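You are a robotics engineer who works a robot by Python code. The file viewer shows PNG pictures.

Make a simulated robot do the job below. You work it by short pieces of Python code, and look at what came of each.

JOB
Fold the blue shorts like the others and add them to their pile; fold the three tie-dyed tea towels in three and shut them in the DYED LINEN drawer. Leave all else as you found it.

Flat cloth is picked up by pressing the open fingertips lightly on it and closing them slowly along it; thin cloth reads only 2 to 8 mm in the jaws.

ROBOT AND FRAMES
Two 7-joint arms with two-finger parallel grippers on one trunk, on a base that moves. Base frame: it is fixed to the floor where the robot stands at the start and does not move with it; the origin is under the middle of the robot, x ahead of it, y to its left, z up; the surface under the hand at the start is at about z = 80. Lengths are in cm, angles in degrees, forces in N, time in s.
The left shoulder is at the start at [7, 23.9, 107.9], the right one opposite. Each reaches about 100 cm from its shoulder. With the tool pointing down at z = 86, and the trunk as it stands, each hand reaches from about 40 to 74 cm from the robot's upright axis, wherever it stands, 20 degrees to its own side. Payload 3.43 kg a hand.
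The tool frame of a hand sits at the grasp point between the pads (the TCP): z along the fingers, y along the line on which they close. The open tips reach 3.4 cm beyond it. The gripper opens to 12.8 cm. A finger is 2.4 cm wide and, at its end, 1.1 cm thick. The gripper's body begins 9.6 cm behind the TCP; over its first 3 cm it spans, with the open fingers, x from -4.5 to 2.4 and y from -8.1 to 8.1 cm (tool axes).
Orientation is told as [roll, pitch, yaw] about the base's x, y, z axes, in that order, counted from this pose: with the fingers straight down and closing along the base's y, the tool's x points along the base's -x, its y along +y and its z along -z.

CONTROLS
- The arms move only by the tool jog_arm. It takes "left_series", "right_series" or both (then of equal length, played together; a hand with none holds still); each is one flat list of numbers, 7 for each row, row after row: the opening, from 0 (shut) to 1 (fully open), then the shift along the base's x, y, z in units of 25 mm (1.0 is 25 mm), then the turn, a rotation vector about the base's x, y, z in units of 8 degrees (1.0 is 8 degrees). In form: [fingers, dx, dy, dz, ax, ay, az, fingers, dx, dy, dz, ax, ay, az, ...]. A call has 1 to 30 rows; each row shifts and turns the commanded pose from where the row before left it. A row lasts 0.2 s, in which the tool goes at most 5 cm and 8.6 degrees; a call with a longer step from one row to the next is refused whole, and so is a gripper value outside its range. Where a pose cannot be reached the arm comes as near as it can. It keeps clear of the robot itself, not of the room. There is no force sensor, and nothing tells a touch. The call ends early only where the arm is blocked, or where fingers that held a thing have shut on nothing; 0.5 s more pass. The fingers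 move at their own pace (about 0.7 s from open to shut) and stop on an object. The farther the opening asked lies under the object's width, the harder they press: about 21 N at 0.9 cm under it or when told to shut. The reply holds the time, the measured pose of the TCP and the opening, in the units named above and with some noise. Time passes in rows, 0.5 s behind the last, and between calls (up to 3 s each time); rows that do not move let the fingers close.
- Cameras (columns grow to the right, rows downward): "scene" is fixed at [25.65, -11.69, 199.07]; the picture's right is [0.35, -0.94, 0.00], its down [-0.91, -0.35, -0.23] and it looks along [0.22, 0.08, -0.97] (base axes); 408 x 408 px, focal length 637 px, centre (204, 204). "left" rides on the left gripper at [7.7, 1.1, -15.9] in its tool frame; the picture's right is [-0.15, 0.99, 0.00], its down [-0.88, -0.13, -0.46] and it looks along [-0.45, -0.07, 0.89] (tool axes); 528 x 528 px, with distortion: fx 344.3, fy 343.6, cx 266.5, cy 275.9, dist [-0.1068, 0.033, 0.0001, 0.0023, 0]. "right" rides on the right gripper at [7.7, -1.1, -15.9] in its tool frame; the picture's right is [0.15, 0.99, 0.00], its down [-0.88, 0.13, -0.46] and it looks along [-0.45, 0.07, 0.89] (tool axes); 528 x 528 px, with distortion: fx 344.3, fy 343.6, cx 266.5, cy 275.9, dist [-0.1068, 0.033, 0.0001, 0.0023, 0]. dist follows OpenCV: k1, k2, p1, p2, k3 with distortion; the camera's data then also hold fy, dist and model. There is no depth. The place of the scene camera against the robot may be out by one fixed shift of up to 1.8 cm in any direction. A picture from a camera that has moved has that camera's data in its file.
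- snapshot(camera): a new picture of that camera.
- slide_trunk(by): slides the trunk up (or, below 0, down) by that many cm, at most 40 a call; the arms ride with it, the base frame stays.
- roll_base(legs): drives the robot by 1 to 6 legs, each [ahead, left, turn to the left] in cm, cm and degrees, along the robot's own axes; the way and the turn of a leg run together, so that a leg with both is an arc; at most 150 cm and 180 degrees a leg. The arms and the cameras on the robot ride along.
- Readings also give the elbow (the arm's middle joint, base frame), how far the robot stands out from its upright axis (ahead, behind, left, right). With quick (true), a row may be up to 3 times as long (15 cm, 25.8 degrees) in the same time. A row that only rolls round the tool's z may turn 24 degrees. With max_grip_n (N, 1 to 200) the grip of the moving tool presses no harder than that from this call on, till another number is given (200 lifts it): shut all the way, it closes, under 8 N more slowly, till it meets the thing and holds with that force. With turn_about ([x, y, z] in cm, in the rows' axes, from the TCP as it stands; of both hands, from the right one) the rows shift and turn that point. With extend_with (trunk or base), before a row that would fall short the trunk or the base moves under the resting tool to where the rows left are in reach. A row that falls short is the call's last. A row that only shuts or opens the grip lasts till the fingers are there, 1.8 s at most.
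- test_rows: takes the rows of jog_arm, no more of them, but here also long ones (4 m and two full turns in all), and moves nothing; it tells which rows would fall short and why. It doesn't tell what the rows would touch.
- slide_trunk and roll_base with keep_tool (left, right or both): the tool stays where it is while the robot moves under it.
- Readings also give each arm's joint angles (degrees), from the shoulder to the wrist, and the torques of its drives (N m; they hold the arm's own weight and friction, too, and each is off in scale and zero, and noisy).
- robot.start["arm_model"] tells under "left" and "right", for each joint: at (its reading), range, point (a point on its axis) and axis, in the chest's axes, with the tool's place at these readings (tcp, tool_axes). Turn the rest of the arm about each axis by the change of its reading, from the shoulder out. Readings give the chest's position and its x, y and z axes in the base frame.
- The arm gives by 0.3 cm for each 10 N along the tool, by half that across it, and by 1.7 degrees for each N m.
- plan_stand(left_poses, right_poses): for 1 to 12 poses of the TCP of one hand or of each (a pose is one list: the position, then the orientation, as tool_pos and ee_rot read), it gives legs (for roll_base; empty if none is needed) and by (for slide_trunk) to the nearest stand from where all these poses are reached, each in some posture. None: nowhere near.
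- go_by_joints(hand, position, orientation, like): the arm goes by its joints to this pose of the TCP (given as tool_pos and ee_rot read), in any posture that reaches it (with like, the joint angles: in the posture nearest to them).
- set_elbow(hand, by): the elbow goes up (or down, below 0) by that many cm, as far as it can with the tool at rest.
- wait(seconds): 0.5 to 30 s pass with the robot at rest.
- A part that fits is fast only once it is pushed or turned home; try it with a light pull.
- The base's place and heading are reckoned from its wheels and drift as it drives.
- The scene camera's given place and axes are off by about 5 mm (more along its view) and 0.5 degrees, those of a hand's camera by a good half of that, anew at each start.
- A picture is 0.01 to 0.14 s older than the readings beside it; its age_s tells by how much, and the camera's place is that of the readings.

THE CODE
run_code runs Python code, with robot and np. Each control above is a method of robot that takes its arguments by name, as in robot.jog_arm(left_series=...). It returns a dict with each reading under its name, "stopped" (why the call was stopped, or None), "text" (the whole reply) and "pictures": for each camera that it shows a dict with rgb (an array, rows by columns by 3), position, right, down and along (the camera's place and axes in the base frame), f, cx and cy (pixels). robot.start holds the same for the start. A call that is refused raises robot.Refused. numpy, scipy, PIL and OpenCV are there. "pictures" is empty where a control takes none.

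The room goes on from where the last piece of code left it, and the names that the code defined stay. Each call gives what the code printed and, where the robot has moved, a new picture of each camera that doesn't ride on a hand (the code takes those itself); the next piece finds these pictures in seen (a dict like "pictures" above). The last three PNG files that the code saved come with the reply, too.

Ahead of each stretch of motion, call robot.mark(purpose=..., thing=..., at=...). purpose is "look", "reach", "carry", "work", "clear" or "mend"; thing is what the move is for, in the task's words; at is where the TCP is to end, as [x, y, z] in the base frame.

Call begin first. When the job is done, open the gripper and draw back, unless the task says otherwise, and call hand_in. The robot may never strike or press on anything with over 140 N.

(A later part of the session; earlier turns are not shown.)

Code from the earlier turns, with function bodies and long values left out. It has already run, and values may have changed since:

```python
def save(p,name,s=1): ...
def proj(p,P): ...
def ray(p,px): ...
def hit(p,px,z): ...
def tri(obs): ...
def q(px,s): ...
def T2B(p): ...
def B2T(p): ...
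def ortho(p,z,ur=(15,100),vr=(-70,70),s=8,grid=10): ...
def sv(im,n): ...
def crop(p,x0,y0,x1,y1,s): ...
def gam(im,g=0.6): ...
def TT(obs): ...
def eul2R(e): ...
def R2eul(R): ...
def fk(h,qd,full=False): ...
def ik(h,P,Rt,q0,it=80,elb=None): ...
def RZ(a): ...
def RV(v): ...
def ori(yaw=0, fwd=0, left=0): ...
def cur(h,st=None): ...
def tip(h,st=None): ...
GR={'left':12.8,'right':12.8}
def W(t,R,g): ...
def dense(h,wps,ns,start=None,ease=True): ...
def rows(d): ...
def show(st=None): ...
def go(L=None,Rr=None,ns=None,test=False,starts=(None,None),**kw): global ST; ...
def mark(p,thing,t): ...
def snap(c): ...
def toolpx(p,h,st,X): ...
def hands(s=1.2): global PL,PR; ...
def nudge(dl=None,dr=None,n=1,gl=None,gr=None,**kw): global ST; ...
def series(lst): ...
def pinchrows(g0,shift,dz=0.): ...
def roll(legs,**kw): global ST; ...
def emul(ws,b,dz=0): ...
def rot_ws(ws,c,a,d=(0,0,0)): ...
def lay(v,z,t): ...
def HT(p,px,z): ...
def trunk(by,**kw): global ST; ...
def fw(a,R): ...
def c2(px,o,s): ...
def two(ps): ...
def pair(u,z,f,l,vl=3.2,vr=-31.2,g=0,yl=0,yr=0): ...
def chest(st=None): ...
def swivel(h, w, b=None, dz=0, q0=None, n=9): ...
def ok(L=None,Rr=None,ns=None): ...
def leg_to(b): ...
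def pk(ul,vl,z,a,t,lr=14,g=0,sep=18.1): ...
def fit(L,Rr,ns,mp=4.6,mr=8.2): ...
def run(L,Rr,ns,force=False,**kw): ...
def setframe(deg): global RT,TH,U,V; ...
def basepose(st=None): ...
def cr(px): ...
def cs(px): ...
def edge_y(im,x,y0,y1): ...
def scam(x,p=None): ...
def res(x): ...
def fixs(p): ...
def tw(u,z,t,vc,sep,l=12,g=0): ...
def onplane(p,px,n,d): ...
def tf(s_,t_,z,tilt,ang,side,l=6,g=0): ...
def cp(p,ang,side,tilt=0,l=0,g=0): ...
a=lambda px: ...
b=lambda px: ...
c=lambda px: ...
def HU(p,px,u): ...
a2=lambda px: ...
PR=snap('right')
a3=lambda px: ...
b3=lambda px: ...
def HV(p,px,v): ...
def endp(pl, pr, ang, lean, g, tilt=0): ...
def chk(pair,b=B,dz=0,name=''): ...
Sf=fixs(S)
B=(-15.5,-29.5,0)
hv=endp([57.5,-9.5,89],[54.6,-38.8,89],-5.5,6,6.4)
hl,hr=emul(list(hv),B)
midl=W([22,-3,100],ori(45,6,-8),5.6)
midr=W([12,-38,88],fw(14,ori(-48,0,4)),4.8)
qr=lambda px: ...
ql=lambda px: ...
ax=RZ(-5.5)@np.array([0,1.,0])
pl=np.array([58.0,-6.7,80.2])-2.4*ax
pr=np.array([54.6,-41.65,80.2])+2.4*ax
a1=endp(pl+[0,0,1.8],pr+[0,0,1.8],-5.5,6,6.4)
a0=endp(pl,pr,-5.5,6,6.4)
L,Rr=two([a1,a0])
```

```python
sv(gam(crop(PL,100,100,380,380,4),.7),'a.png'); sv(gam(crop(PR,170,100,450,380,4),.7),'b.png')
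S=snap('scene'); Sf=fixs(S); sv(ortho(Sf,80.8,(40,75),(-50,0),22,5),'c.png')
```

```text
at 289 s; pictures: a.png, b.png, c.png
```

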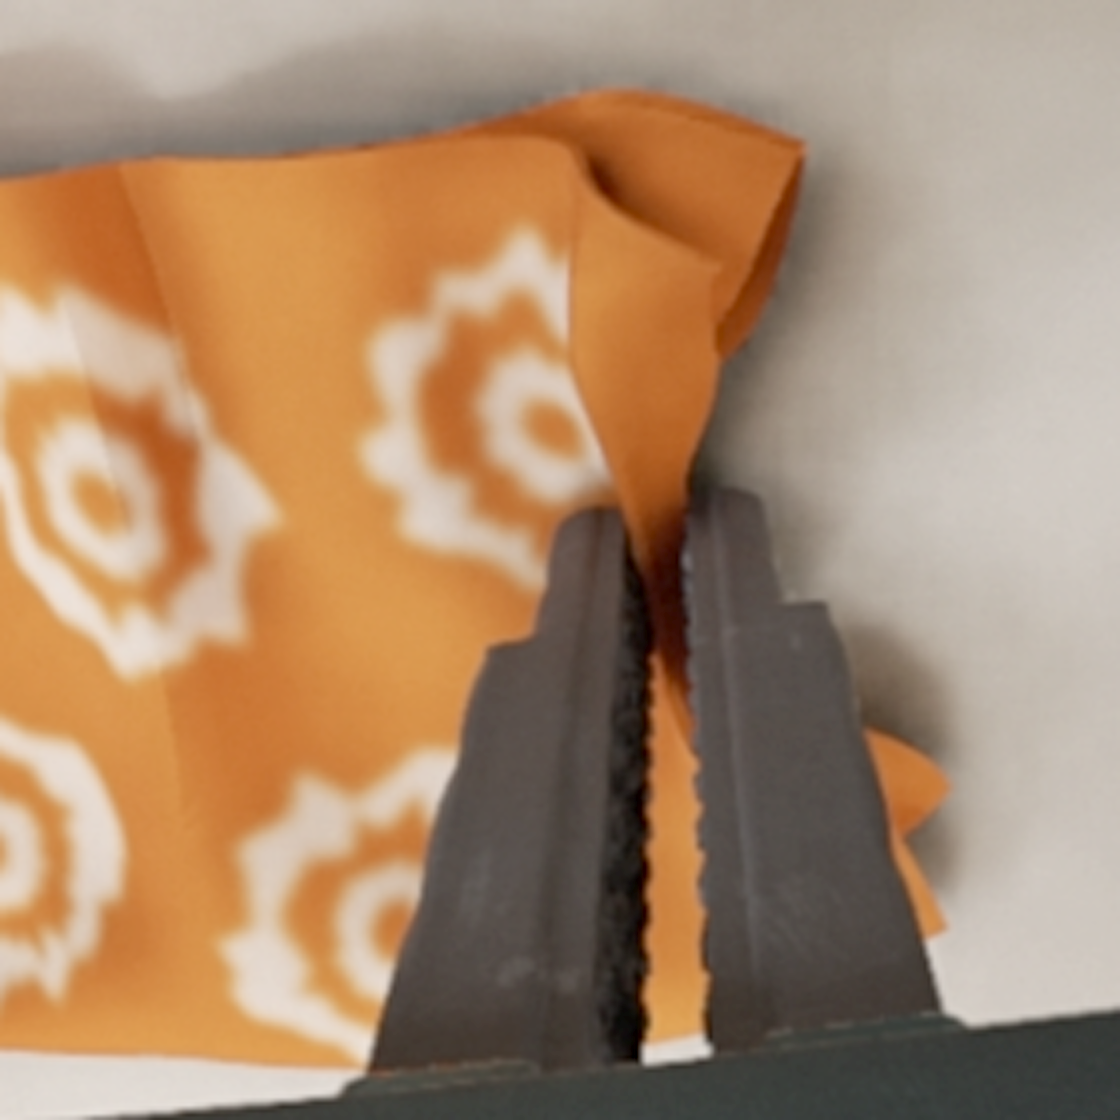

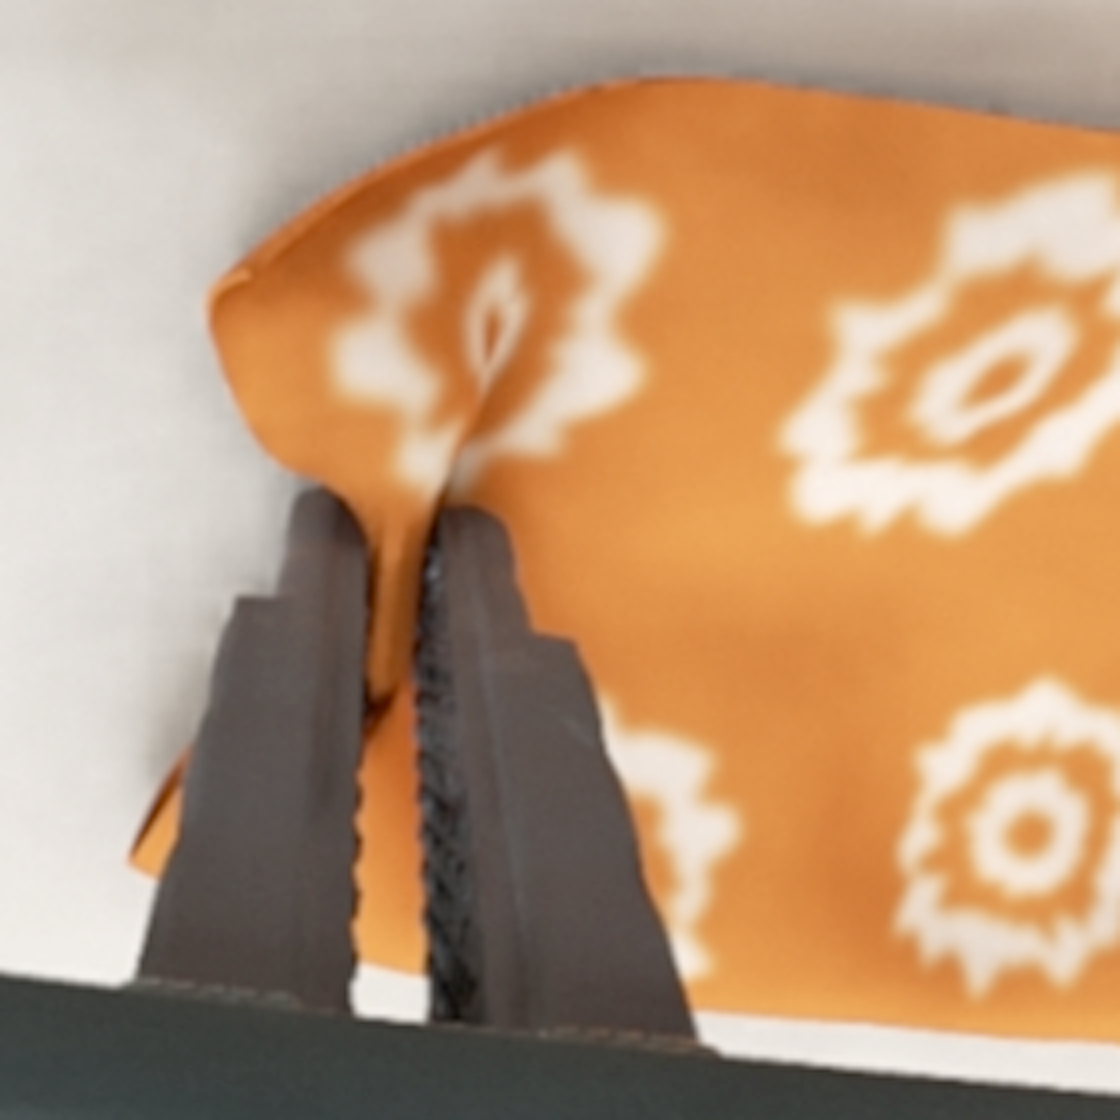

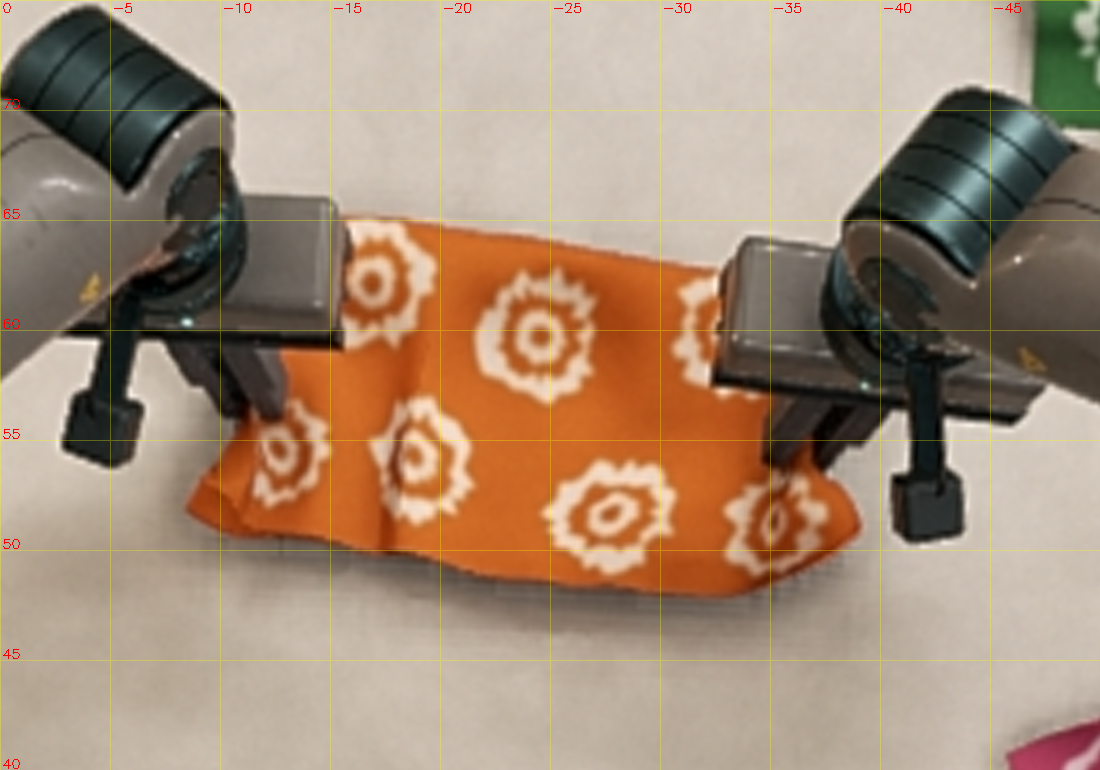

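```python
def ep(u,vc,z,sep,ang,lean,g=0,tilt=0):
    a=RZ(ang)@np.array([0,sep/2,0]); c=np.array([u,vc,z],float)
    return endp(c+a,c-a,ang,lean,g,tilt)
mark('carry','orange tea towel',[14.7,-24,67.3])
L,Rr=two([ep(56,-24.2,83,25.5,-5.5,9),ep(51,-24.5,88,26,-4,14),ep(40,-25.5,89.5,26,-1,16)])
run(L,Rr,[4,4,5])
hands()
S=snap('scene'); Sf=fixs(S); sv(ortho(Sf,87,(22,57),(-50,0),22,5),'c.png')
```

```text
left tip [ 40.25 -12.53  89.4 ] dir [-0.   -0.27 -0.96] close [ 0.02  0.96 -0.27] w 0.65 q [89.6, 43.8, -111.5, 109.2, -90.3, 55.2, -118.3] tq [18.85, 0.23, 9.8, -1.12] elb [ 24.  22. 128.]
right tip [ 39.83 -38.39  89.48] dir [ 0.    0.28 -0.96] close [0.01 0.96 0.28] w 0.81 q [95.7, 33.3, -120.4, 109.6, -90.3, 46.9, -105.4] tq [28.32, -1.11, 9.83, 1.07] elb [ 29. -74. 131.]
base [-15.76 -29.19] -2.3 chest z 129.22 t 292.5 stopped None
at 293 s; pictures: scene, h.png, c.png
```

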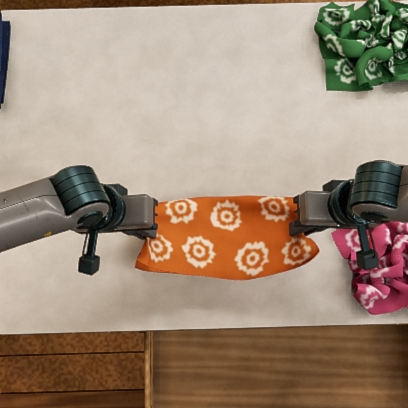

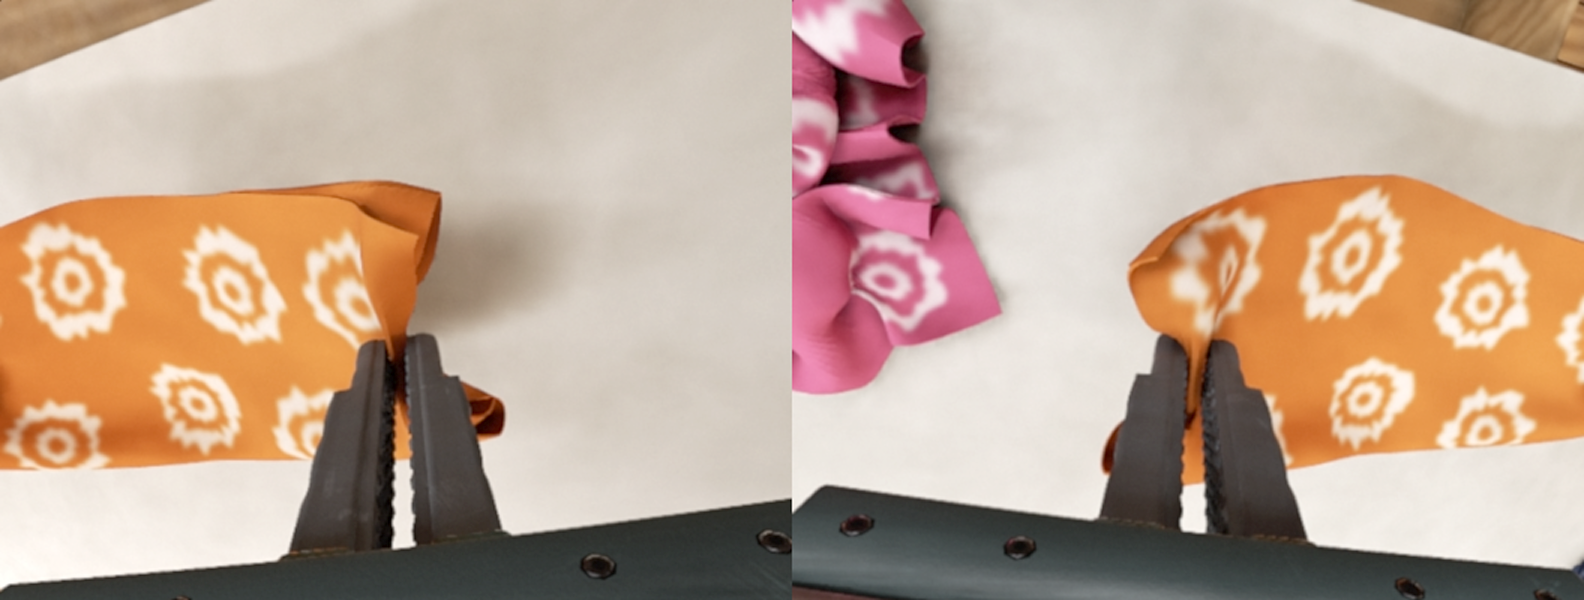

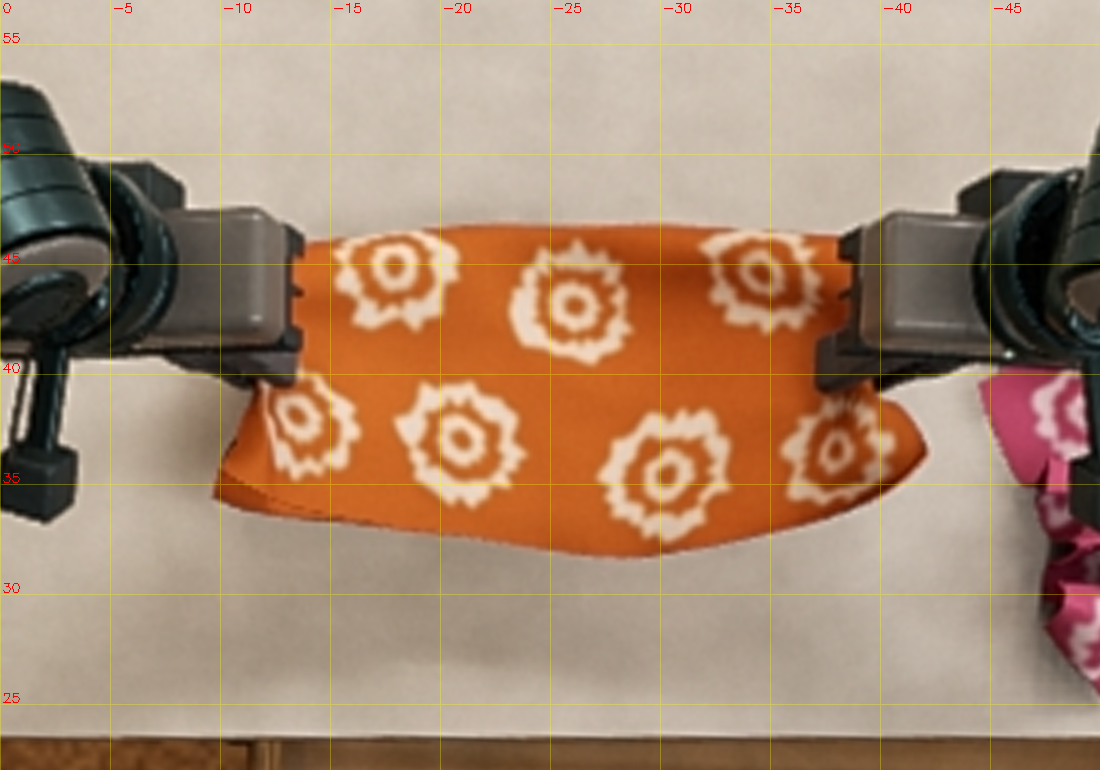

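```python
L,Rr=two([ep(28,-27,88,26,0,16,0,-3),ep(18,-33,84.5,26,0,16,0,-9),ep(15.5,-37,78.5,26,0,16,0,-5),ep(15.3,-37.3,70.5,26,0,17,0,0)])
run(L,Rr,[5,4,3,4])
hands()
S=snap('scene'); Sf=fixs(S)
```

```text
left tip [ 15.25 -24.37  70.55] dir [-0.01 -0.29 -0.96] close [-0.    0.96 -0.29] w 0.65 q [59.0, 30.7, -119.1, 125.0, -145.9, 57.9, -68.6] tq [14.02, 3.46, 6.4, 4.97] elb [ 23.  14. 108.]
right tip [ 15.18 -50.38  70.47] dir [-0.    0.29 -0.96] close [-0.    0.96  0.29] w 0.81 q [58.9, 55.7, -120.1, 127.5, -144.0, 45.9, -88.9] tq [14.89, 5.23, 6.07, 6.41] elb [ 14. -87. 114.]
base [-15.76 -29.19] -2.3 chest z 129.22 t 296.9 stopped None
at 297 s; pictures: scene, h.png
```

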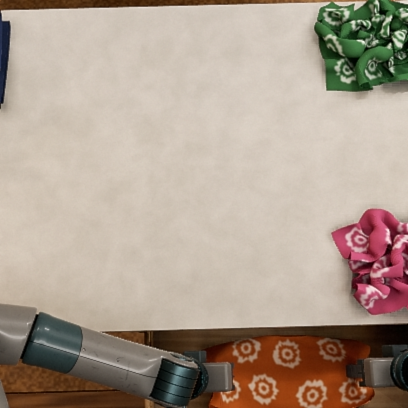

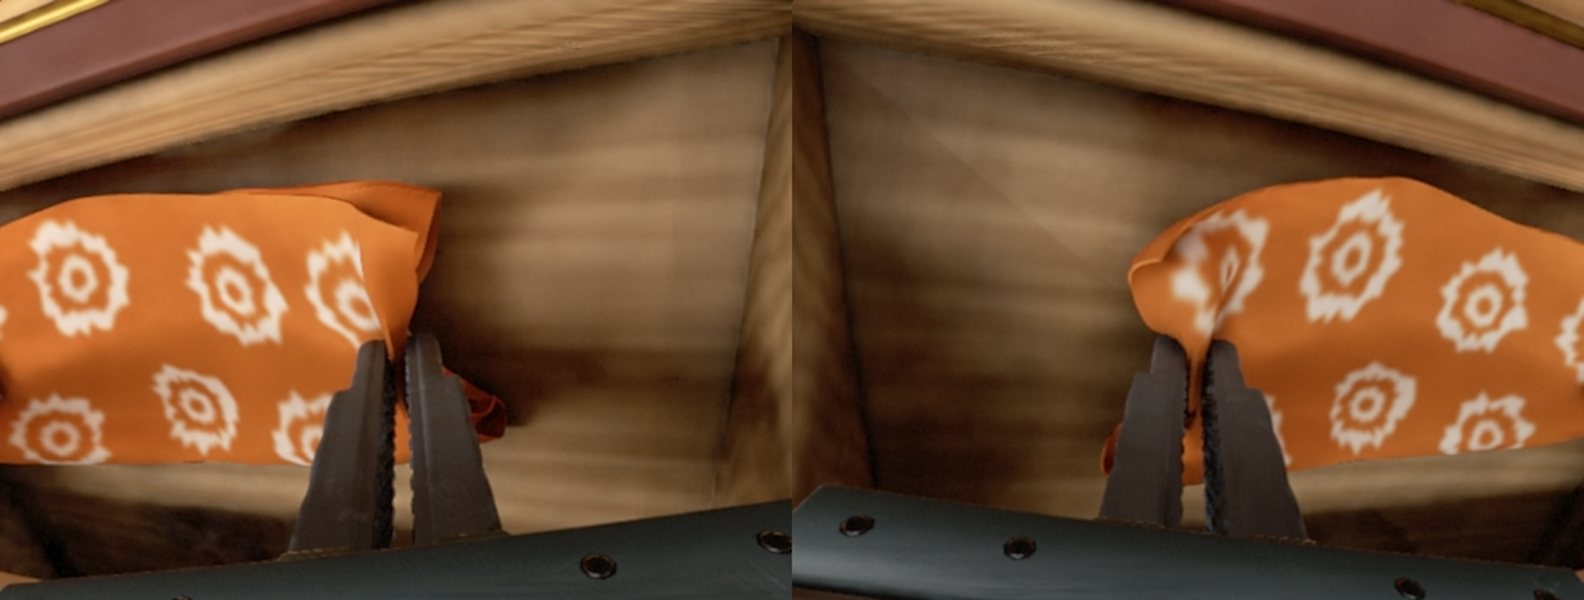

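```python
print([HV(PL,ql(p),-11.25) for p in[(780,40),(742,260),(719,450)]])
print([HV(PR,qr(p),-63.7) for p in[(816,38),(846,270),(868,440)]])
for z in (65.5,66,66.5): print(z,HT(PL,ql((780,40)),z),HT(PR,qr((816,38)),z),HT(PL,ql((300,119)),z),HT(PR,qr((1300,120)),z))
```

```text
[array([  5.6, -11.2,  67.1]), array([ 12.8, -11.2,  65.9]), array([ 21.2, -11.2,  66.4])]
[array([  5.4, -63.7,  66.3]), array([ 13.2, -63.7,  66. ]), array([ 20.8, -63.7,  66.3])]
65.5 [  5.4 -10.8  65.5] [  5.3 -64.   65.5] [  5.2 -29.   65.5] [  5.2 -45.3  65.5]
66 [  5.5 -10.9  66. ] [  5.4 -63.8  66. ] [  5.2 -28.8  66. ] [  5.2 -45.6  66. ]
66.5 [  5.5 -11.1  66.5] [  5.4 -63.7  66.5] [  5.3 -28.5  66.5] [  5.3 -45.9  66.5]
at 297 s; pictures: none, as the robot has not moved
```

```python
L,Rr=two([ep(15.2,-37.3,67.2,26.2,0,12),ep(15.2,-37.3,67.3,27.6,0,10,2.2),ep(15.2,-37.3,67.5,31.4,0,7,5.6)])
run(L,Rr,[4,3,4])
hands()
```

```text
left tip [ 15.19 -21.44  67.48] dir [ 0.   -0.13 -0.99] close [ 0.    0.99 -0.13] w 5.62 q [58.7, 27.1, -121.5, 121.5, -143.7, 65.2, -67.9] tq [13.69, 2.14, 5.85, 4.55] elb [ 24.  12. 107.]
right tip [ 15.25 -52.84  67.56] dir [ 0.    0.13 -0.99] close [-0.    0.99  0.13] w 5.6 q [57.5, 51.5, -120.9, 125.2, -146.3, 55.7, -85.0] tq [15.83, 5.13, 5.94, 6.25] elb [ 15. -85. 112.]
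base [-15.76 -29.19] -2.3 chest z 129.13 t 300.0 stopped None
at 300 s; pictures: scene, h.png
```

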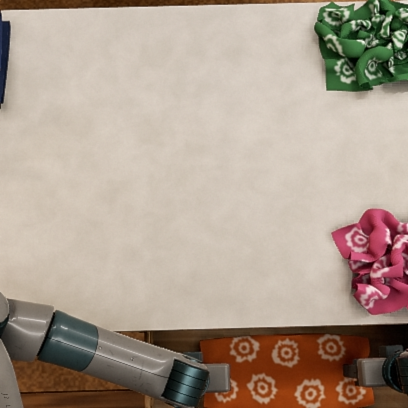

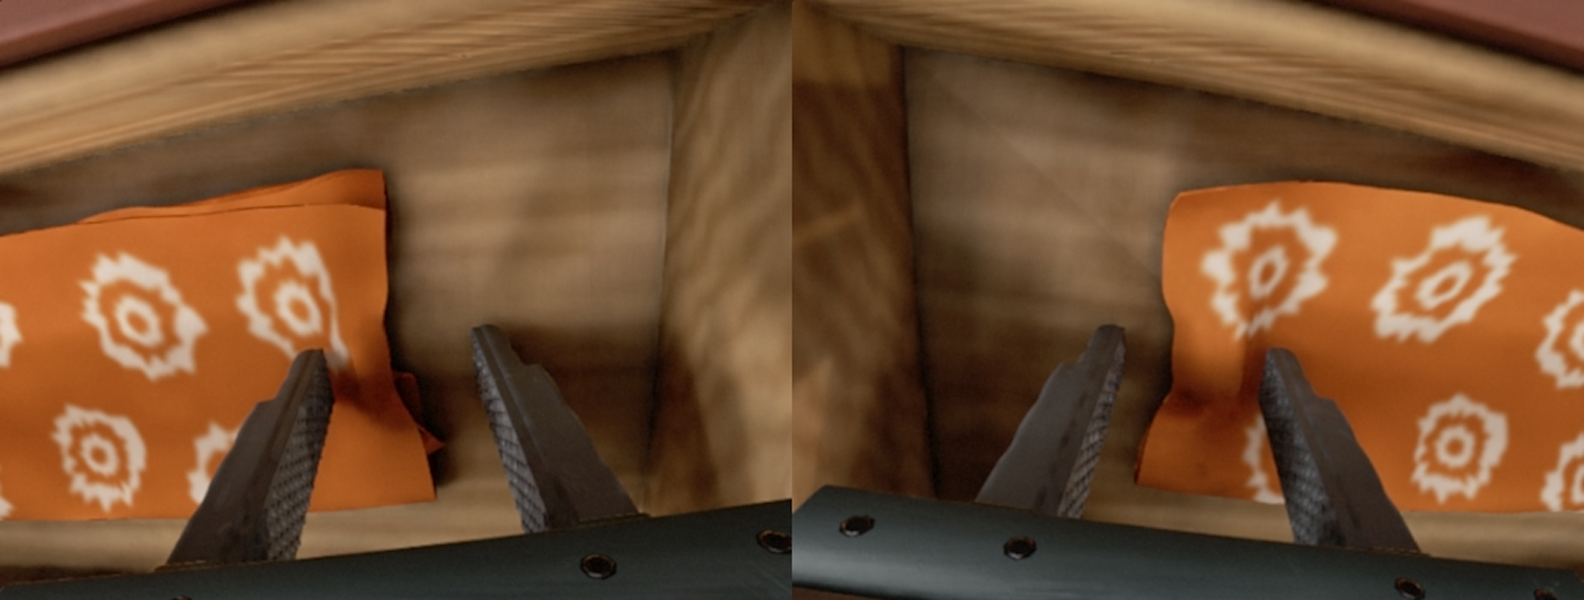

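```python
mark('clear','orange tea towel',[17,-21,82])
L,Rr=two([ep(15.2,-37.3,67.5,34,0,7,3.0),ep(15.2,-37.3,70,35,0,6,3.0),ep(15.4,-37.3,78,34,0,4,3.3,-6)])
run(L,Rr,[4,2,3])
hands()
S=snap('scene'); Sf=fixs(S); sv(ortho(Sf,81.5,(20,50),(-65,-35),30,5),'c.png')
```

```text
left tip [ 15.41 -20.33  78.01] dir [-0.1  -0.07 -0.99] close [-0.01  1.   -0.07] w 3.31 q [70.5, 27.9, -117.5, 131.9, -124.5, 71.0, -67.8] tq [15.69, 1.42, 7.31, 3.52] elb [ 28.  12. 115.]
right tip [ 15.33 -54.32  77.96] dir [-0.1   0.07 -0.99] close [0.01 1.   0.07] w 3.31 q [71.6, 55.2, -120.8, 136.0, -126.9, 64.8, -89.5] tq [17.31, 2.83, 6.72, 4.97] elb [ 17. -87. 119.]
base [-15.76 -29.19] -2.3 chest z 129.17 t 302.4 stopped None
at 302 s; pictures: scene, h.png, c.png
```

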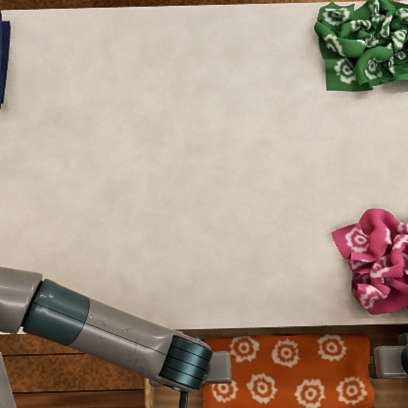

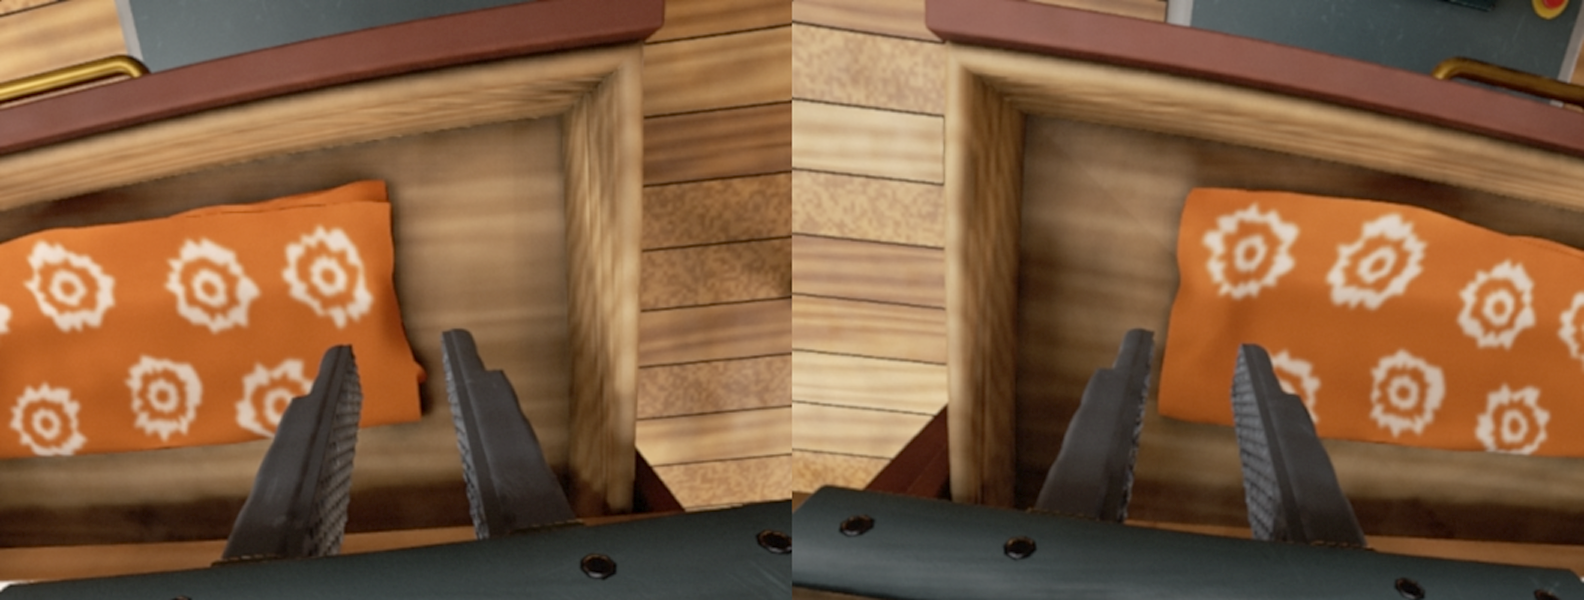

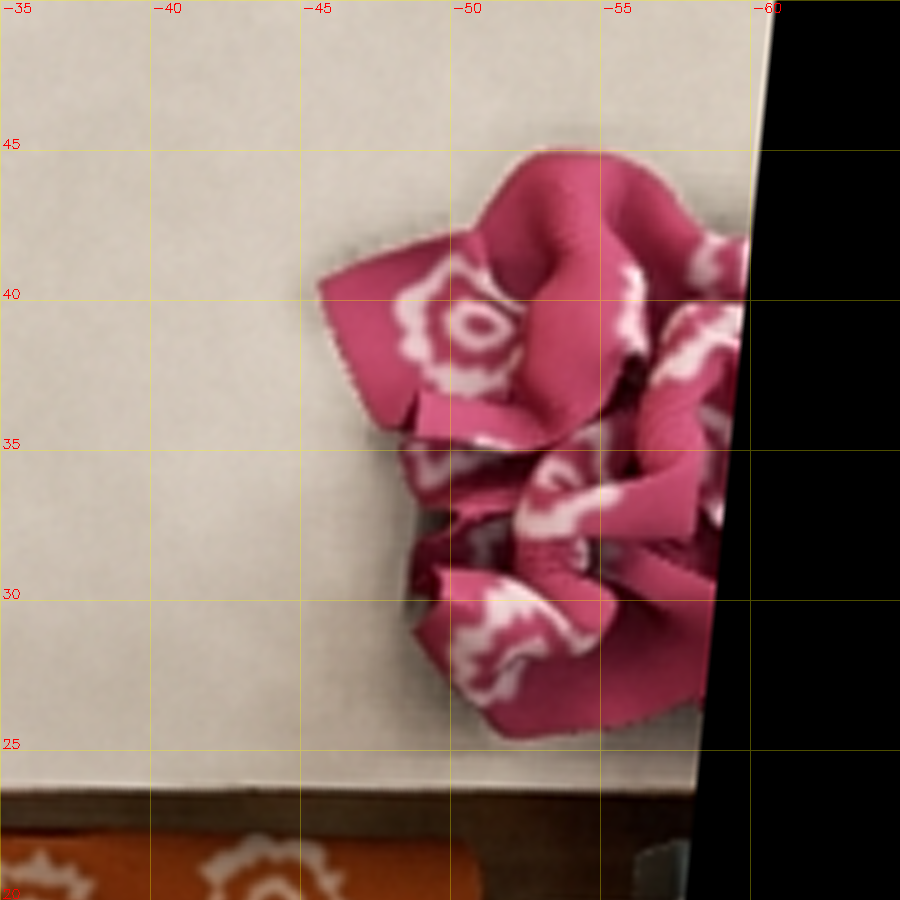

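```python
mark('reach','pink tea towel',[39.15,-47.45,80])
L=[W([19,-21,85],fw(-8,ori(4,0,-3)),3.6),W([31,-33,90],ori(16,0,-3),3.6),W([39.1,-47,85],ori(25,0,-3),3.6)]
Rr=[W([18,-57,85],fw(-10,ori(-10,0,3)),3.6),W([22,-64,91],fw(-4,ori(-45,0,6)),3.6),W([24,-69,93],ori(-85,0,10),3.6)]
run(L,Rr,[4,5,5])
hands()
```

```text
left tip [ 39.14 -47.05  84.94] dir [-0.01 -0.05 -1.  ] close [-0.42  0.91 -0.05] w 3.62 q [78.4, -6.3, -101.8, 76.6, -98.6, 74.0, -70.5] tq [21.47, -1.38, 9.76, -0.1] elb [ 33. -13. 120.]
right tip [ 24.12 -69.07  93.01] dir [-0.    0.18 -0.98] close [1.   0.09 0.01] w 3.62 q [87.6, 84.2, -104.9, 130.1, -94.3, 69.6, -49.6] tq [11.95, 0.63, 8.9, 1.78] elb [ -1. -95. 128.]
base [-15.76 -29.19] -2.3 chest z 129.21 t 305.9 stopped None
at 306 s; pictures: scene, h.png
```

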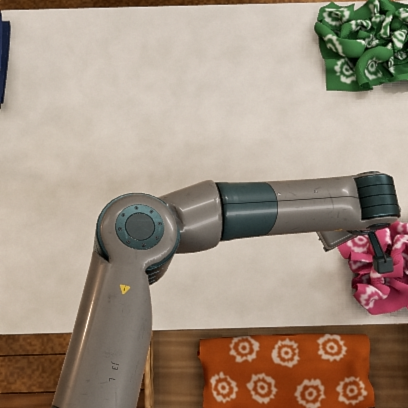

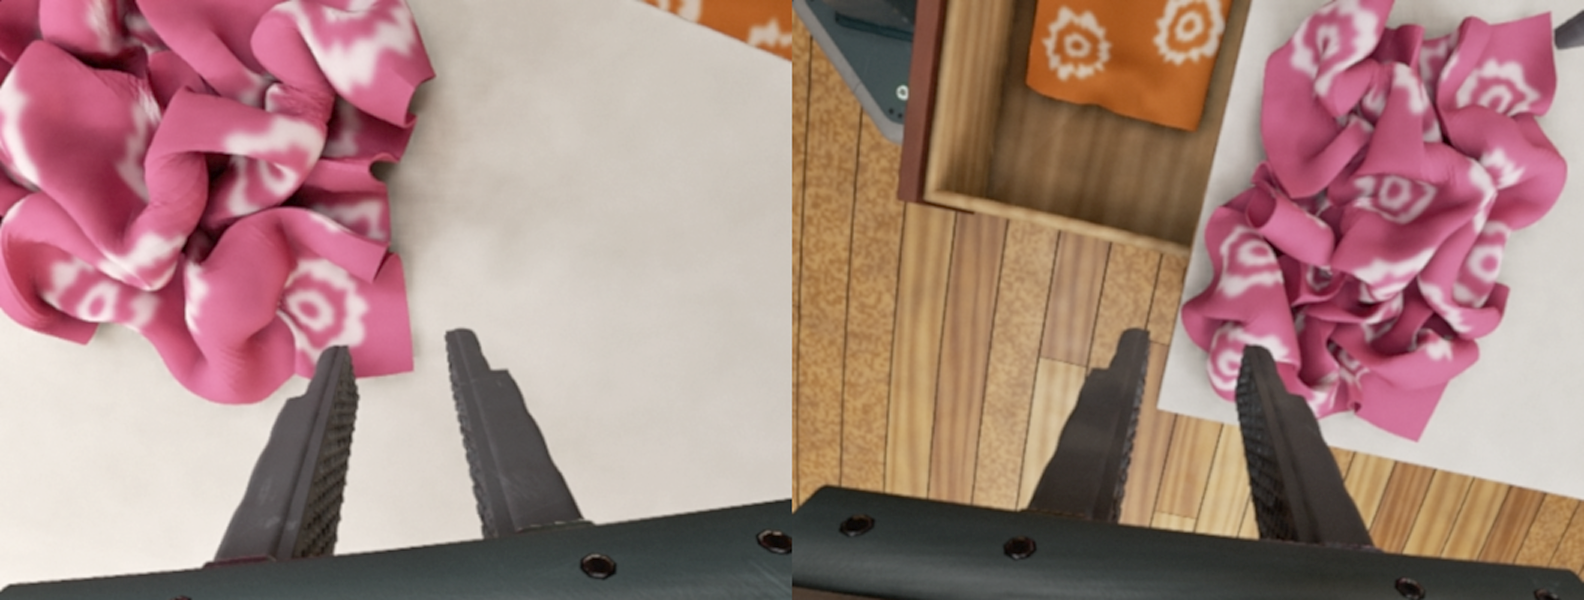

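```python
print(TT([(PL,ql((413,371))),(PR,qr((1550,11)))]))
print([HT(PL,ql(p),80.4) for p in[(413,371),(408,310),(401,258),(355,377)]])
sv(gam(crop(PL,100,0,340,200,5),.7),'a.png')
```

```text
(array([ 40.39, -46.17,  81.24]), array([0.04, 0.04]))
[array([ 40.7, -46.1,  80.4]), array([ 37.9, -47.2,  80.4]), array([ 35.6, -48.2,  80.4]), array([ 41.9, -48.8,  80.4])]
at 306 s; pictures: a.png
```

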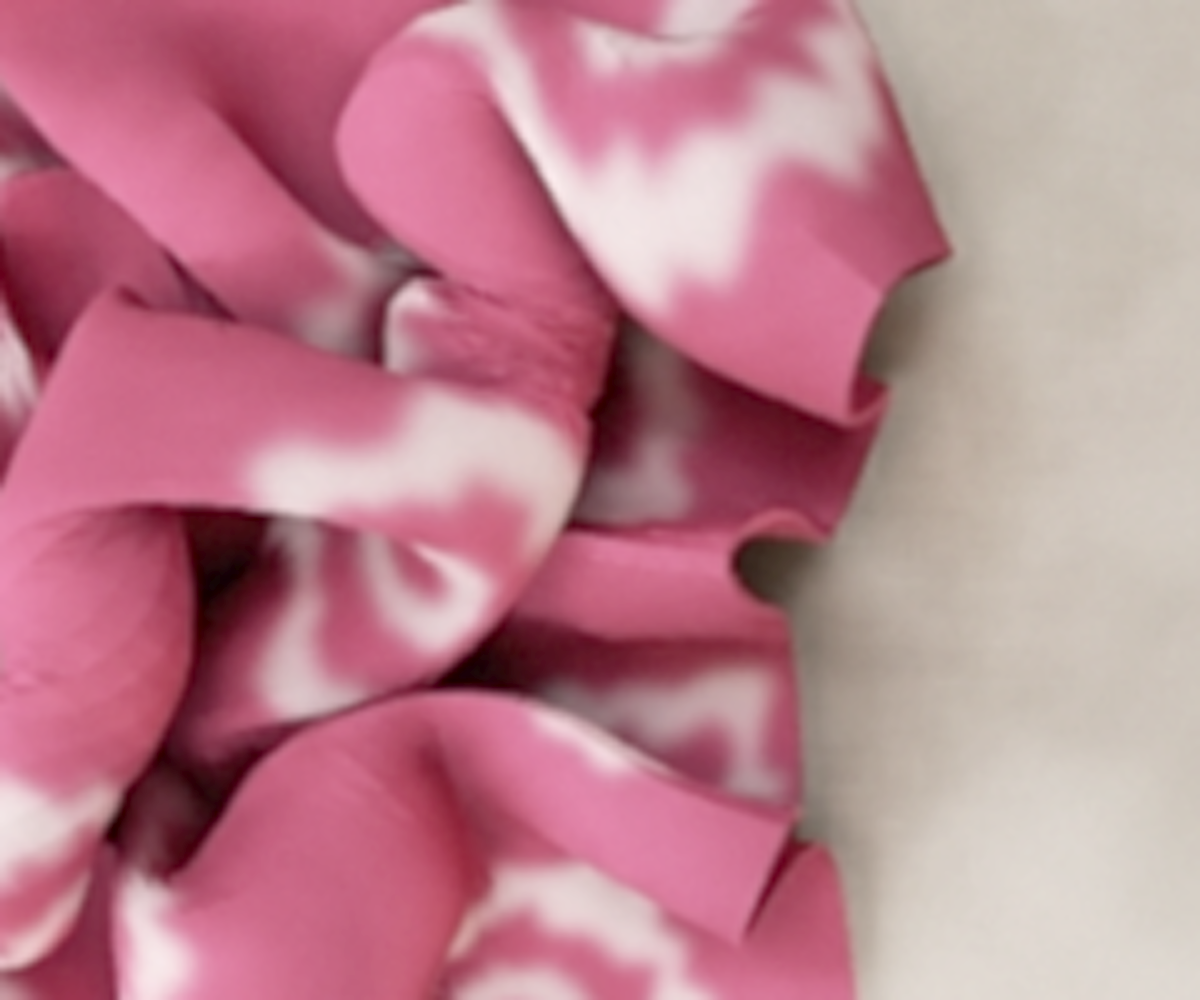

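```python
nin=np.array([.39,-.92,0]); p=np.array([38.95,-47.85,79.95]); Rp=ori(23,0,-2)
if run([W(p+[0,0,1.5],Rp,3.7),W(p,Rp,3.7)],None,[3,2]):
    ST=robot.jog_arm(left_series=series(pinchrows(3.7,1.45*nin))); GR.update(left=0); show()
PL=snap('left'); sv(gam(crop(PL,130,120,390,330,4),.7),'a.png')
```

```text
left tip [ 38.98 -47.84  80.14] dir [ 0.   -0.04 -1.  ] close [-0.4   0.92 -0.03] w 3.64 q [74.5, -9.1, -104.6, 70.9, -101.0, 71.6, -73.3] tq [20.12, -3.62, 8.03, -0.44] elb [ 32. -15. 117.]
right tip [ 24.11 -69.07  93.03] dir [-0.    0.18 -0.98] close [1.   0.09 0.01] w 3.62 q [87.6, 84.2, -105.0, 130.1, -94.4, 69.6, -49.7] tq [11.49, -0.53, 9.22, 1.84] elb [ -1. -95. 128.]
base [-15.75 -29.19] -2.3 chest z 129.22 t 307.3 stopped None
left tip [ 39.51 -49.22  80.16] dir [ 0.01 -0.03 -1.  ] close [-0.39  0.92 -0.03] w 0.61 q [74.3, -11.3, -104.5, 67.3, -100.7, 71.7, -75.2] tq [18.91, -3.77, 7.68, -0.41] elb [ 31. -17. 117.]
right tip [ 24.08 -69.08  93.02] dir [-0.    0.18 -0.98] close [1.   0.09 0.01] w 3.62 q [87.6, 84.1, -105.0, 130.0, -94.3, 69.6, -49.7] tq [11.44, -0.53, 9.17, 2.6] elb [ -1. -95. 128.]
base [-15.76 -29.19] -2.3 chest z 129.21 t 309.0 stopped None
at 309 s; pictures: scene, a.png
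```

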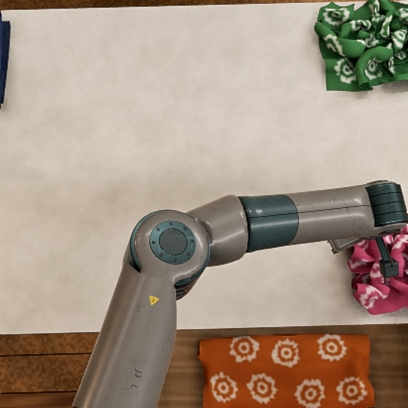

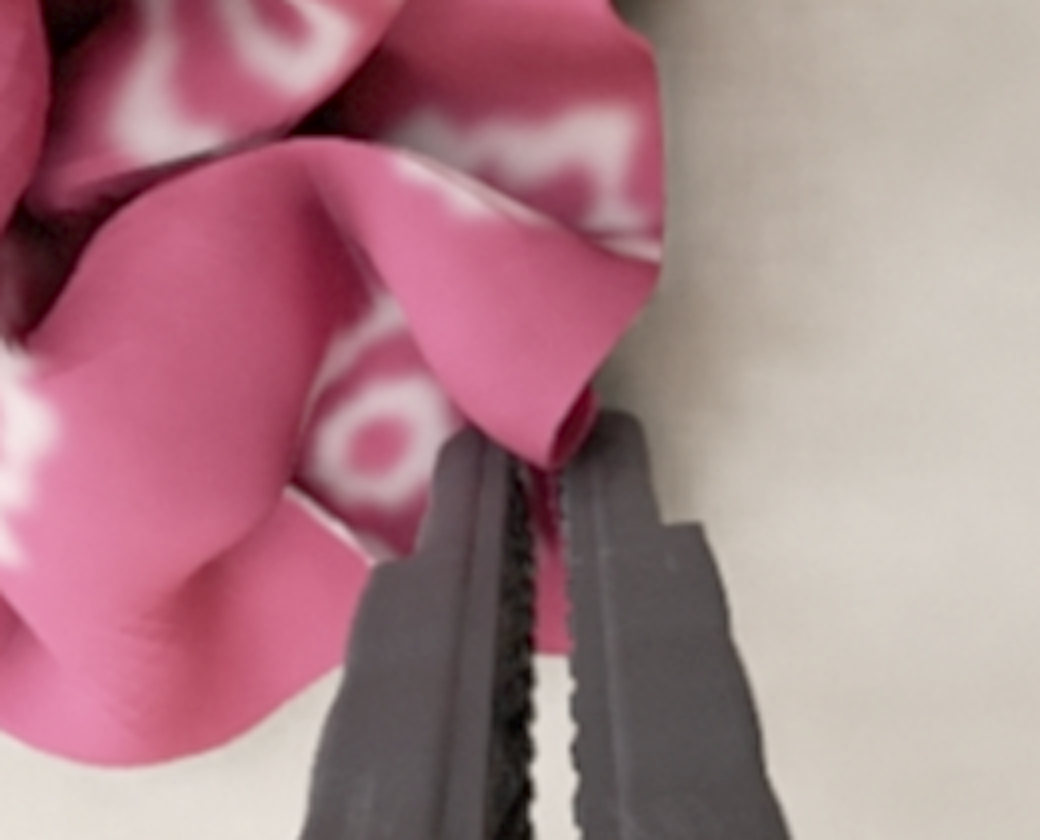

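```python
mark('work','pink tea towel',[47,-26,87])
L=[W([40,-46,83.5],ori(26,0,-6),0),W([44,-35,87],ori(38,0,-12),0),W([48,-25,86],ori(50,0,-14),0)]
Rr=[W([24.5,-68,93],ori(-90,0,10),3.6),W([26.5,-61,92.5],ori(-108,0,8),3.6),W([29,-53,90],ori(-125,0,6),3.6)]
run(L,Rr,[3,5,5])
hands()
S=snap('scene'); Sf=fixs(S)
```

```text
left tip [ 47.93 -24.93  85.83] dir [-0.   -0.25 -0.97] close [-0.77  0.62 -0.16] w 0.23 q [77.5, 25.0, -96.9, 87.9, -94.5, 64.7, -67.5] tq [24.05, 0.78, 9.78, 0.33] elb [ 31.  10. 120.]
right tip [ 28.99 -53.01  89.95] dir [-0.    0.1  -0.99] close [ 0.82 -0.57 -0.06] w 3.62 q [85.5, 55.5, -107.2, 130.4, -104.6, 70.2, 22.2] tq [19.99, -0.71, 9.47, 3.09] elb [ 19. -87. 126.]
base [-15.75 -29.18] -2.3 chest z 129.17 t 312.2 stopped None
at 312 s; pictures: scene, h.png
```

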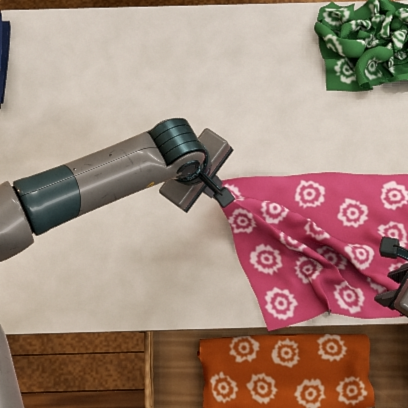

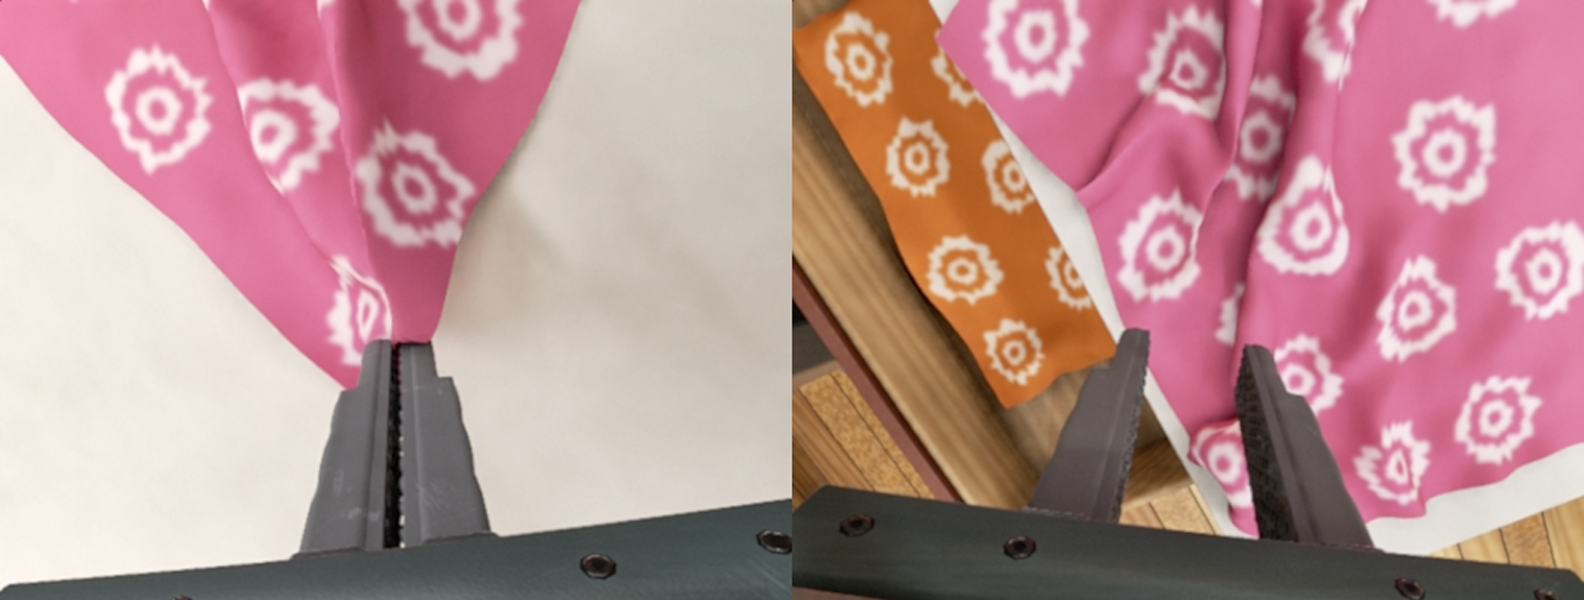

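```python
sv(ortho(Sf,80.3,(18,55),(-62,-18),24,5),'c.png')
sv(gam(crop(PL,200,170,330,330,6),.6),'a.png')
print(HT(PR,qr((941,36)),80.3))
```

```text
[ 23.6 -33.5  80.3]
at 312 s; pictures: c.png, a.png
```

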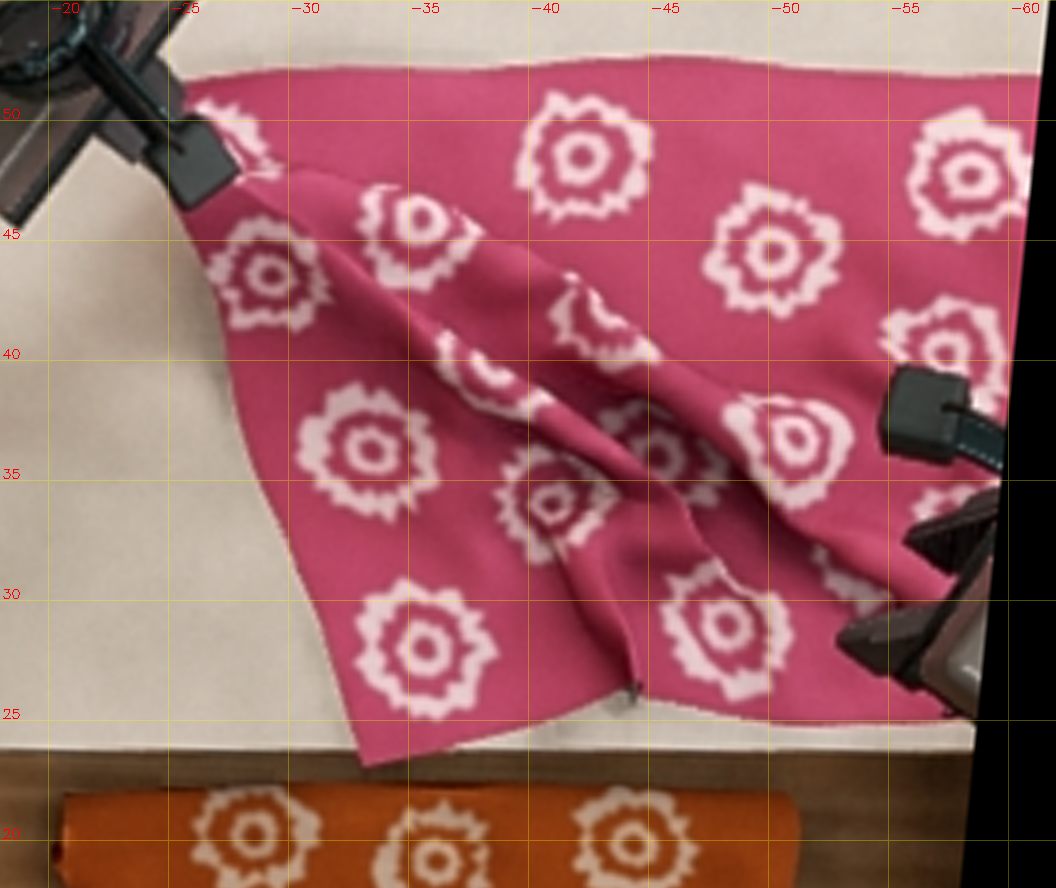

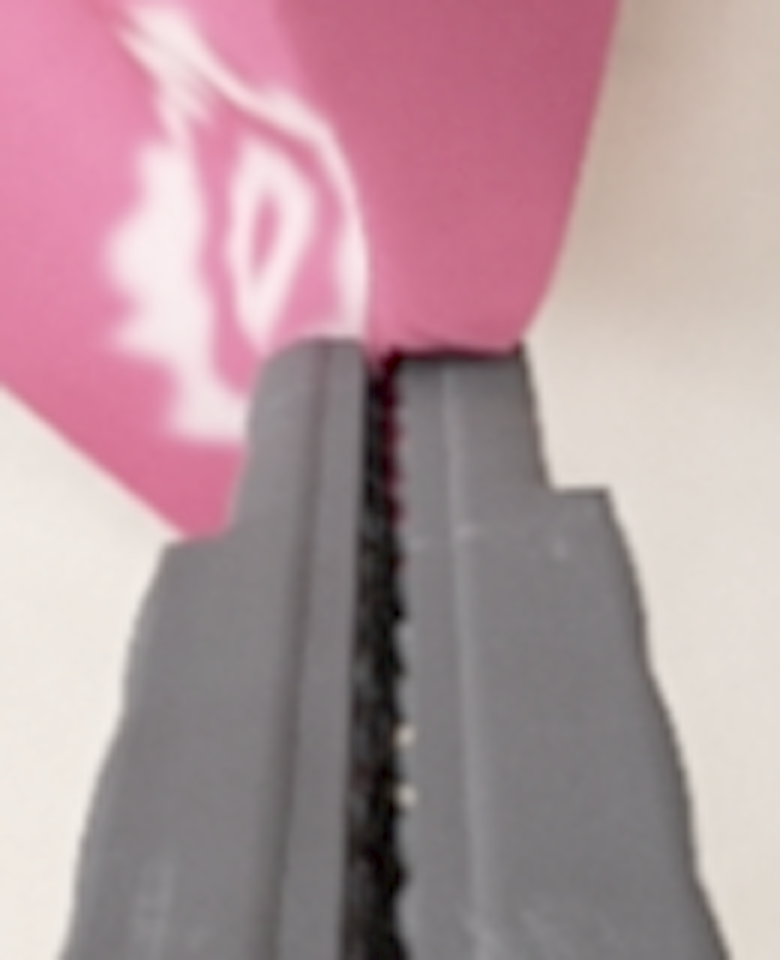

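```python
pp=np.array([25.95,-33.5,79.95]); Rp=ori(-161,0,2)
mark('reach','pink tea towel',pp)
run(None,[W([27.5,-42,88.5],ori(-145,0,4),3.7),W(pp+[0,0,3.5],Rp,3.7)],[4,4])
PR=snap('right'); sv(gam(crop(PR,140,80,400,330,4),.7),'a.png')
sv(ortho(PR,80.3,(18,38),(-43,-23),40,2),'c.png')
```

```text
left tip [ 47.93 -24.86  85.81] dir [-0.   -0.25 -0.97] close [-0.77  0.62 -0.16] w 0.23 q [77.6, 25.0, -96.9, 88.0, -94.5, 64.7, -67.4] tq [22.93, 1.34, 9.87, 0.36] elb [ 31.  10. 120.]
right tip [ 25.95 -33.46  83.53] dir [-0.    0.03 -1.  ] close [ 0.33 -0.94 -0.03] w 3.62 q [73.8, 23.3, -104.3, 123.1, -114.5, 80.0, 84.7] tq [24.83, -1.1, 9.0, 4.26] elb [ 30. -67. 117.]
base [-15.76 -29.19] -2.3 chest z 129.09 t 315.3 stopped None
at 315 s; pictures: scene, a.png, c.png
```

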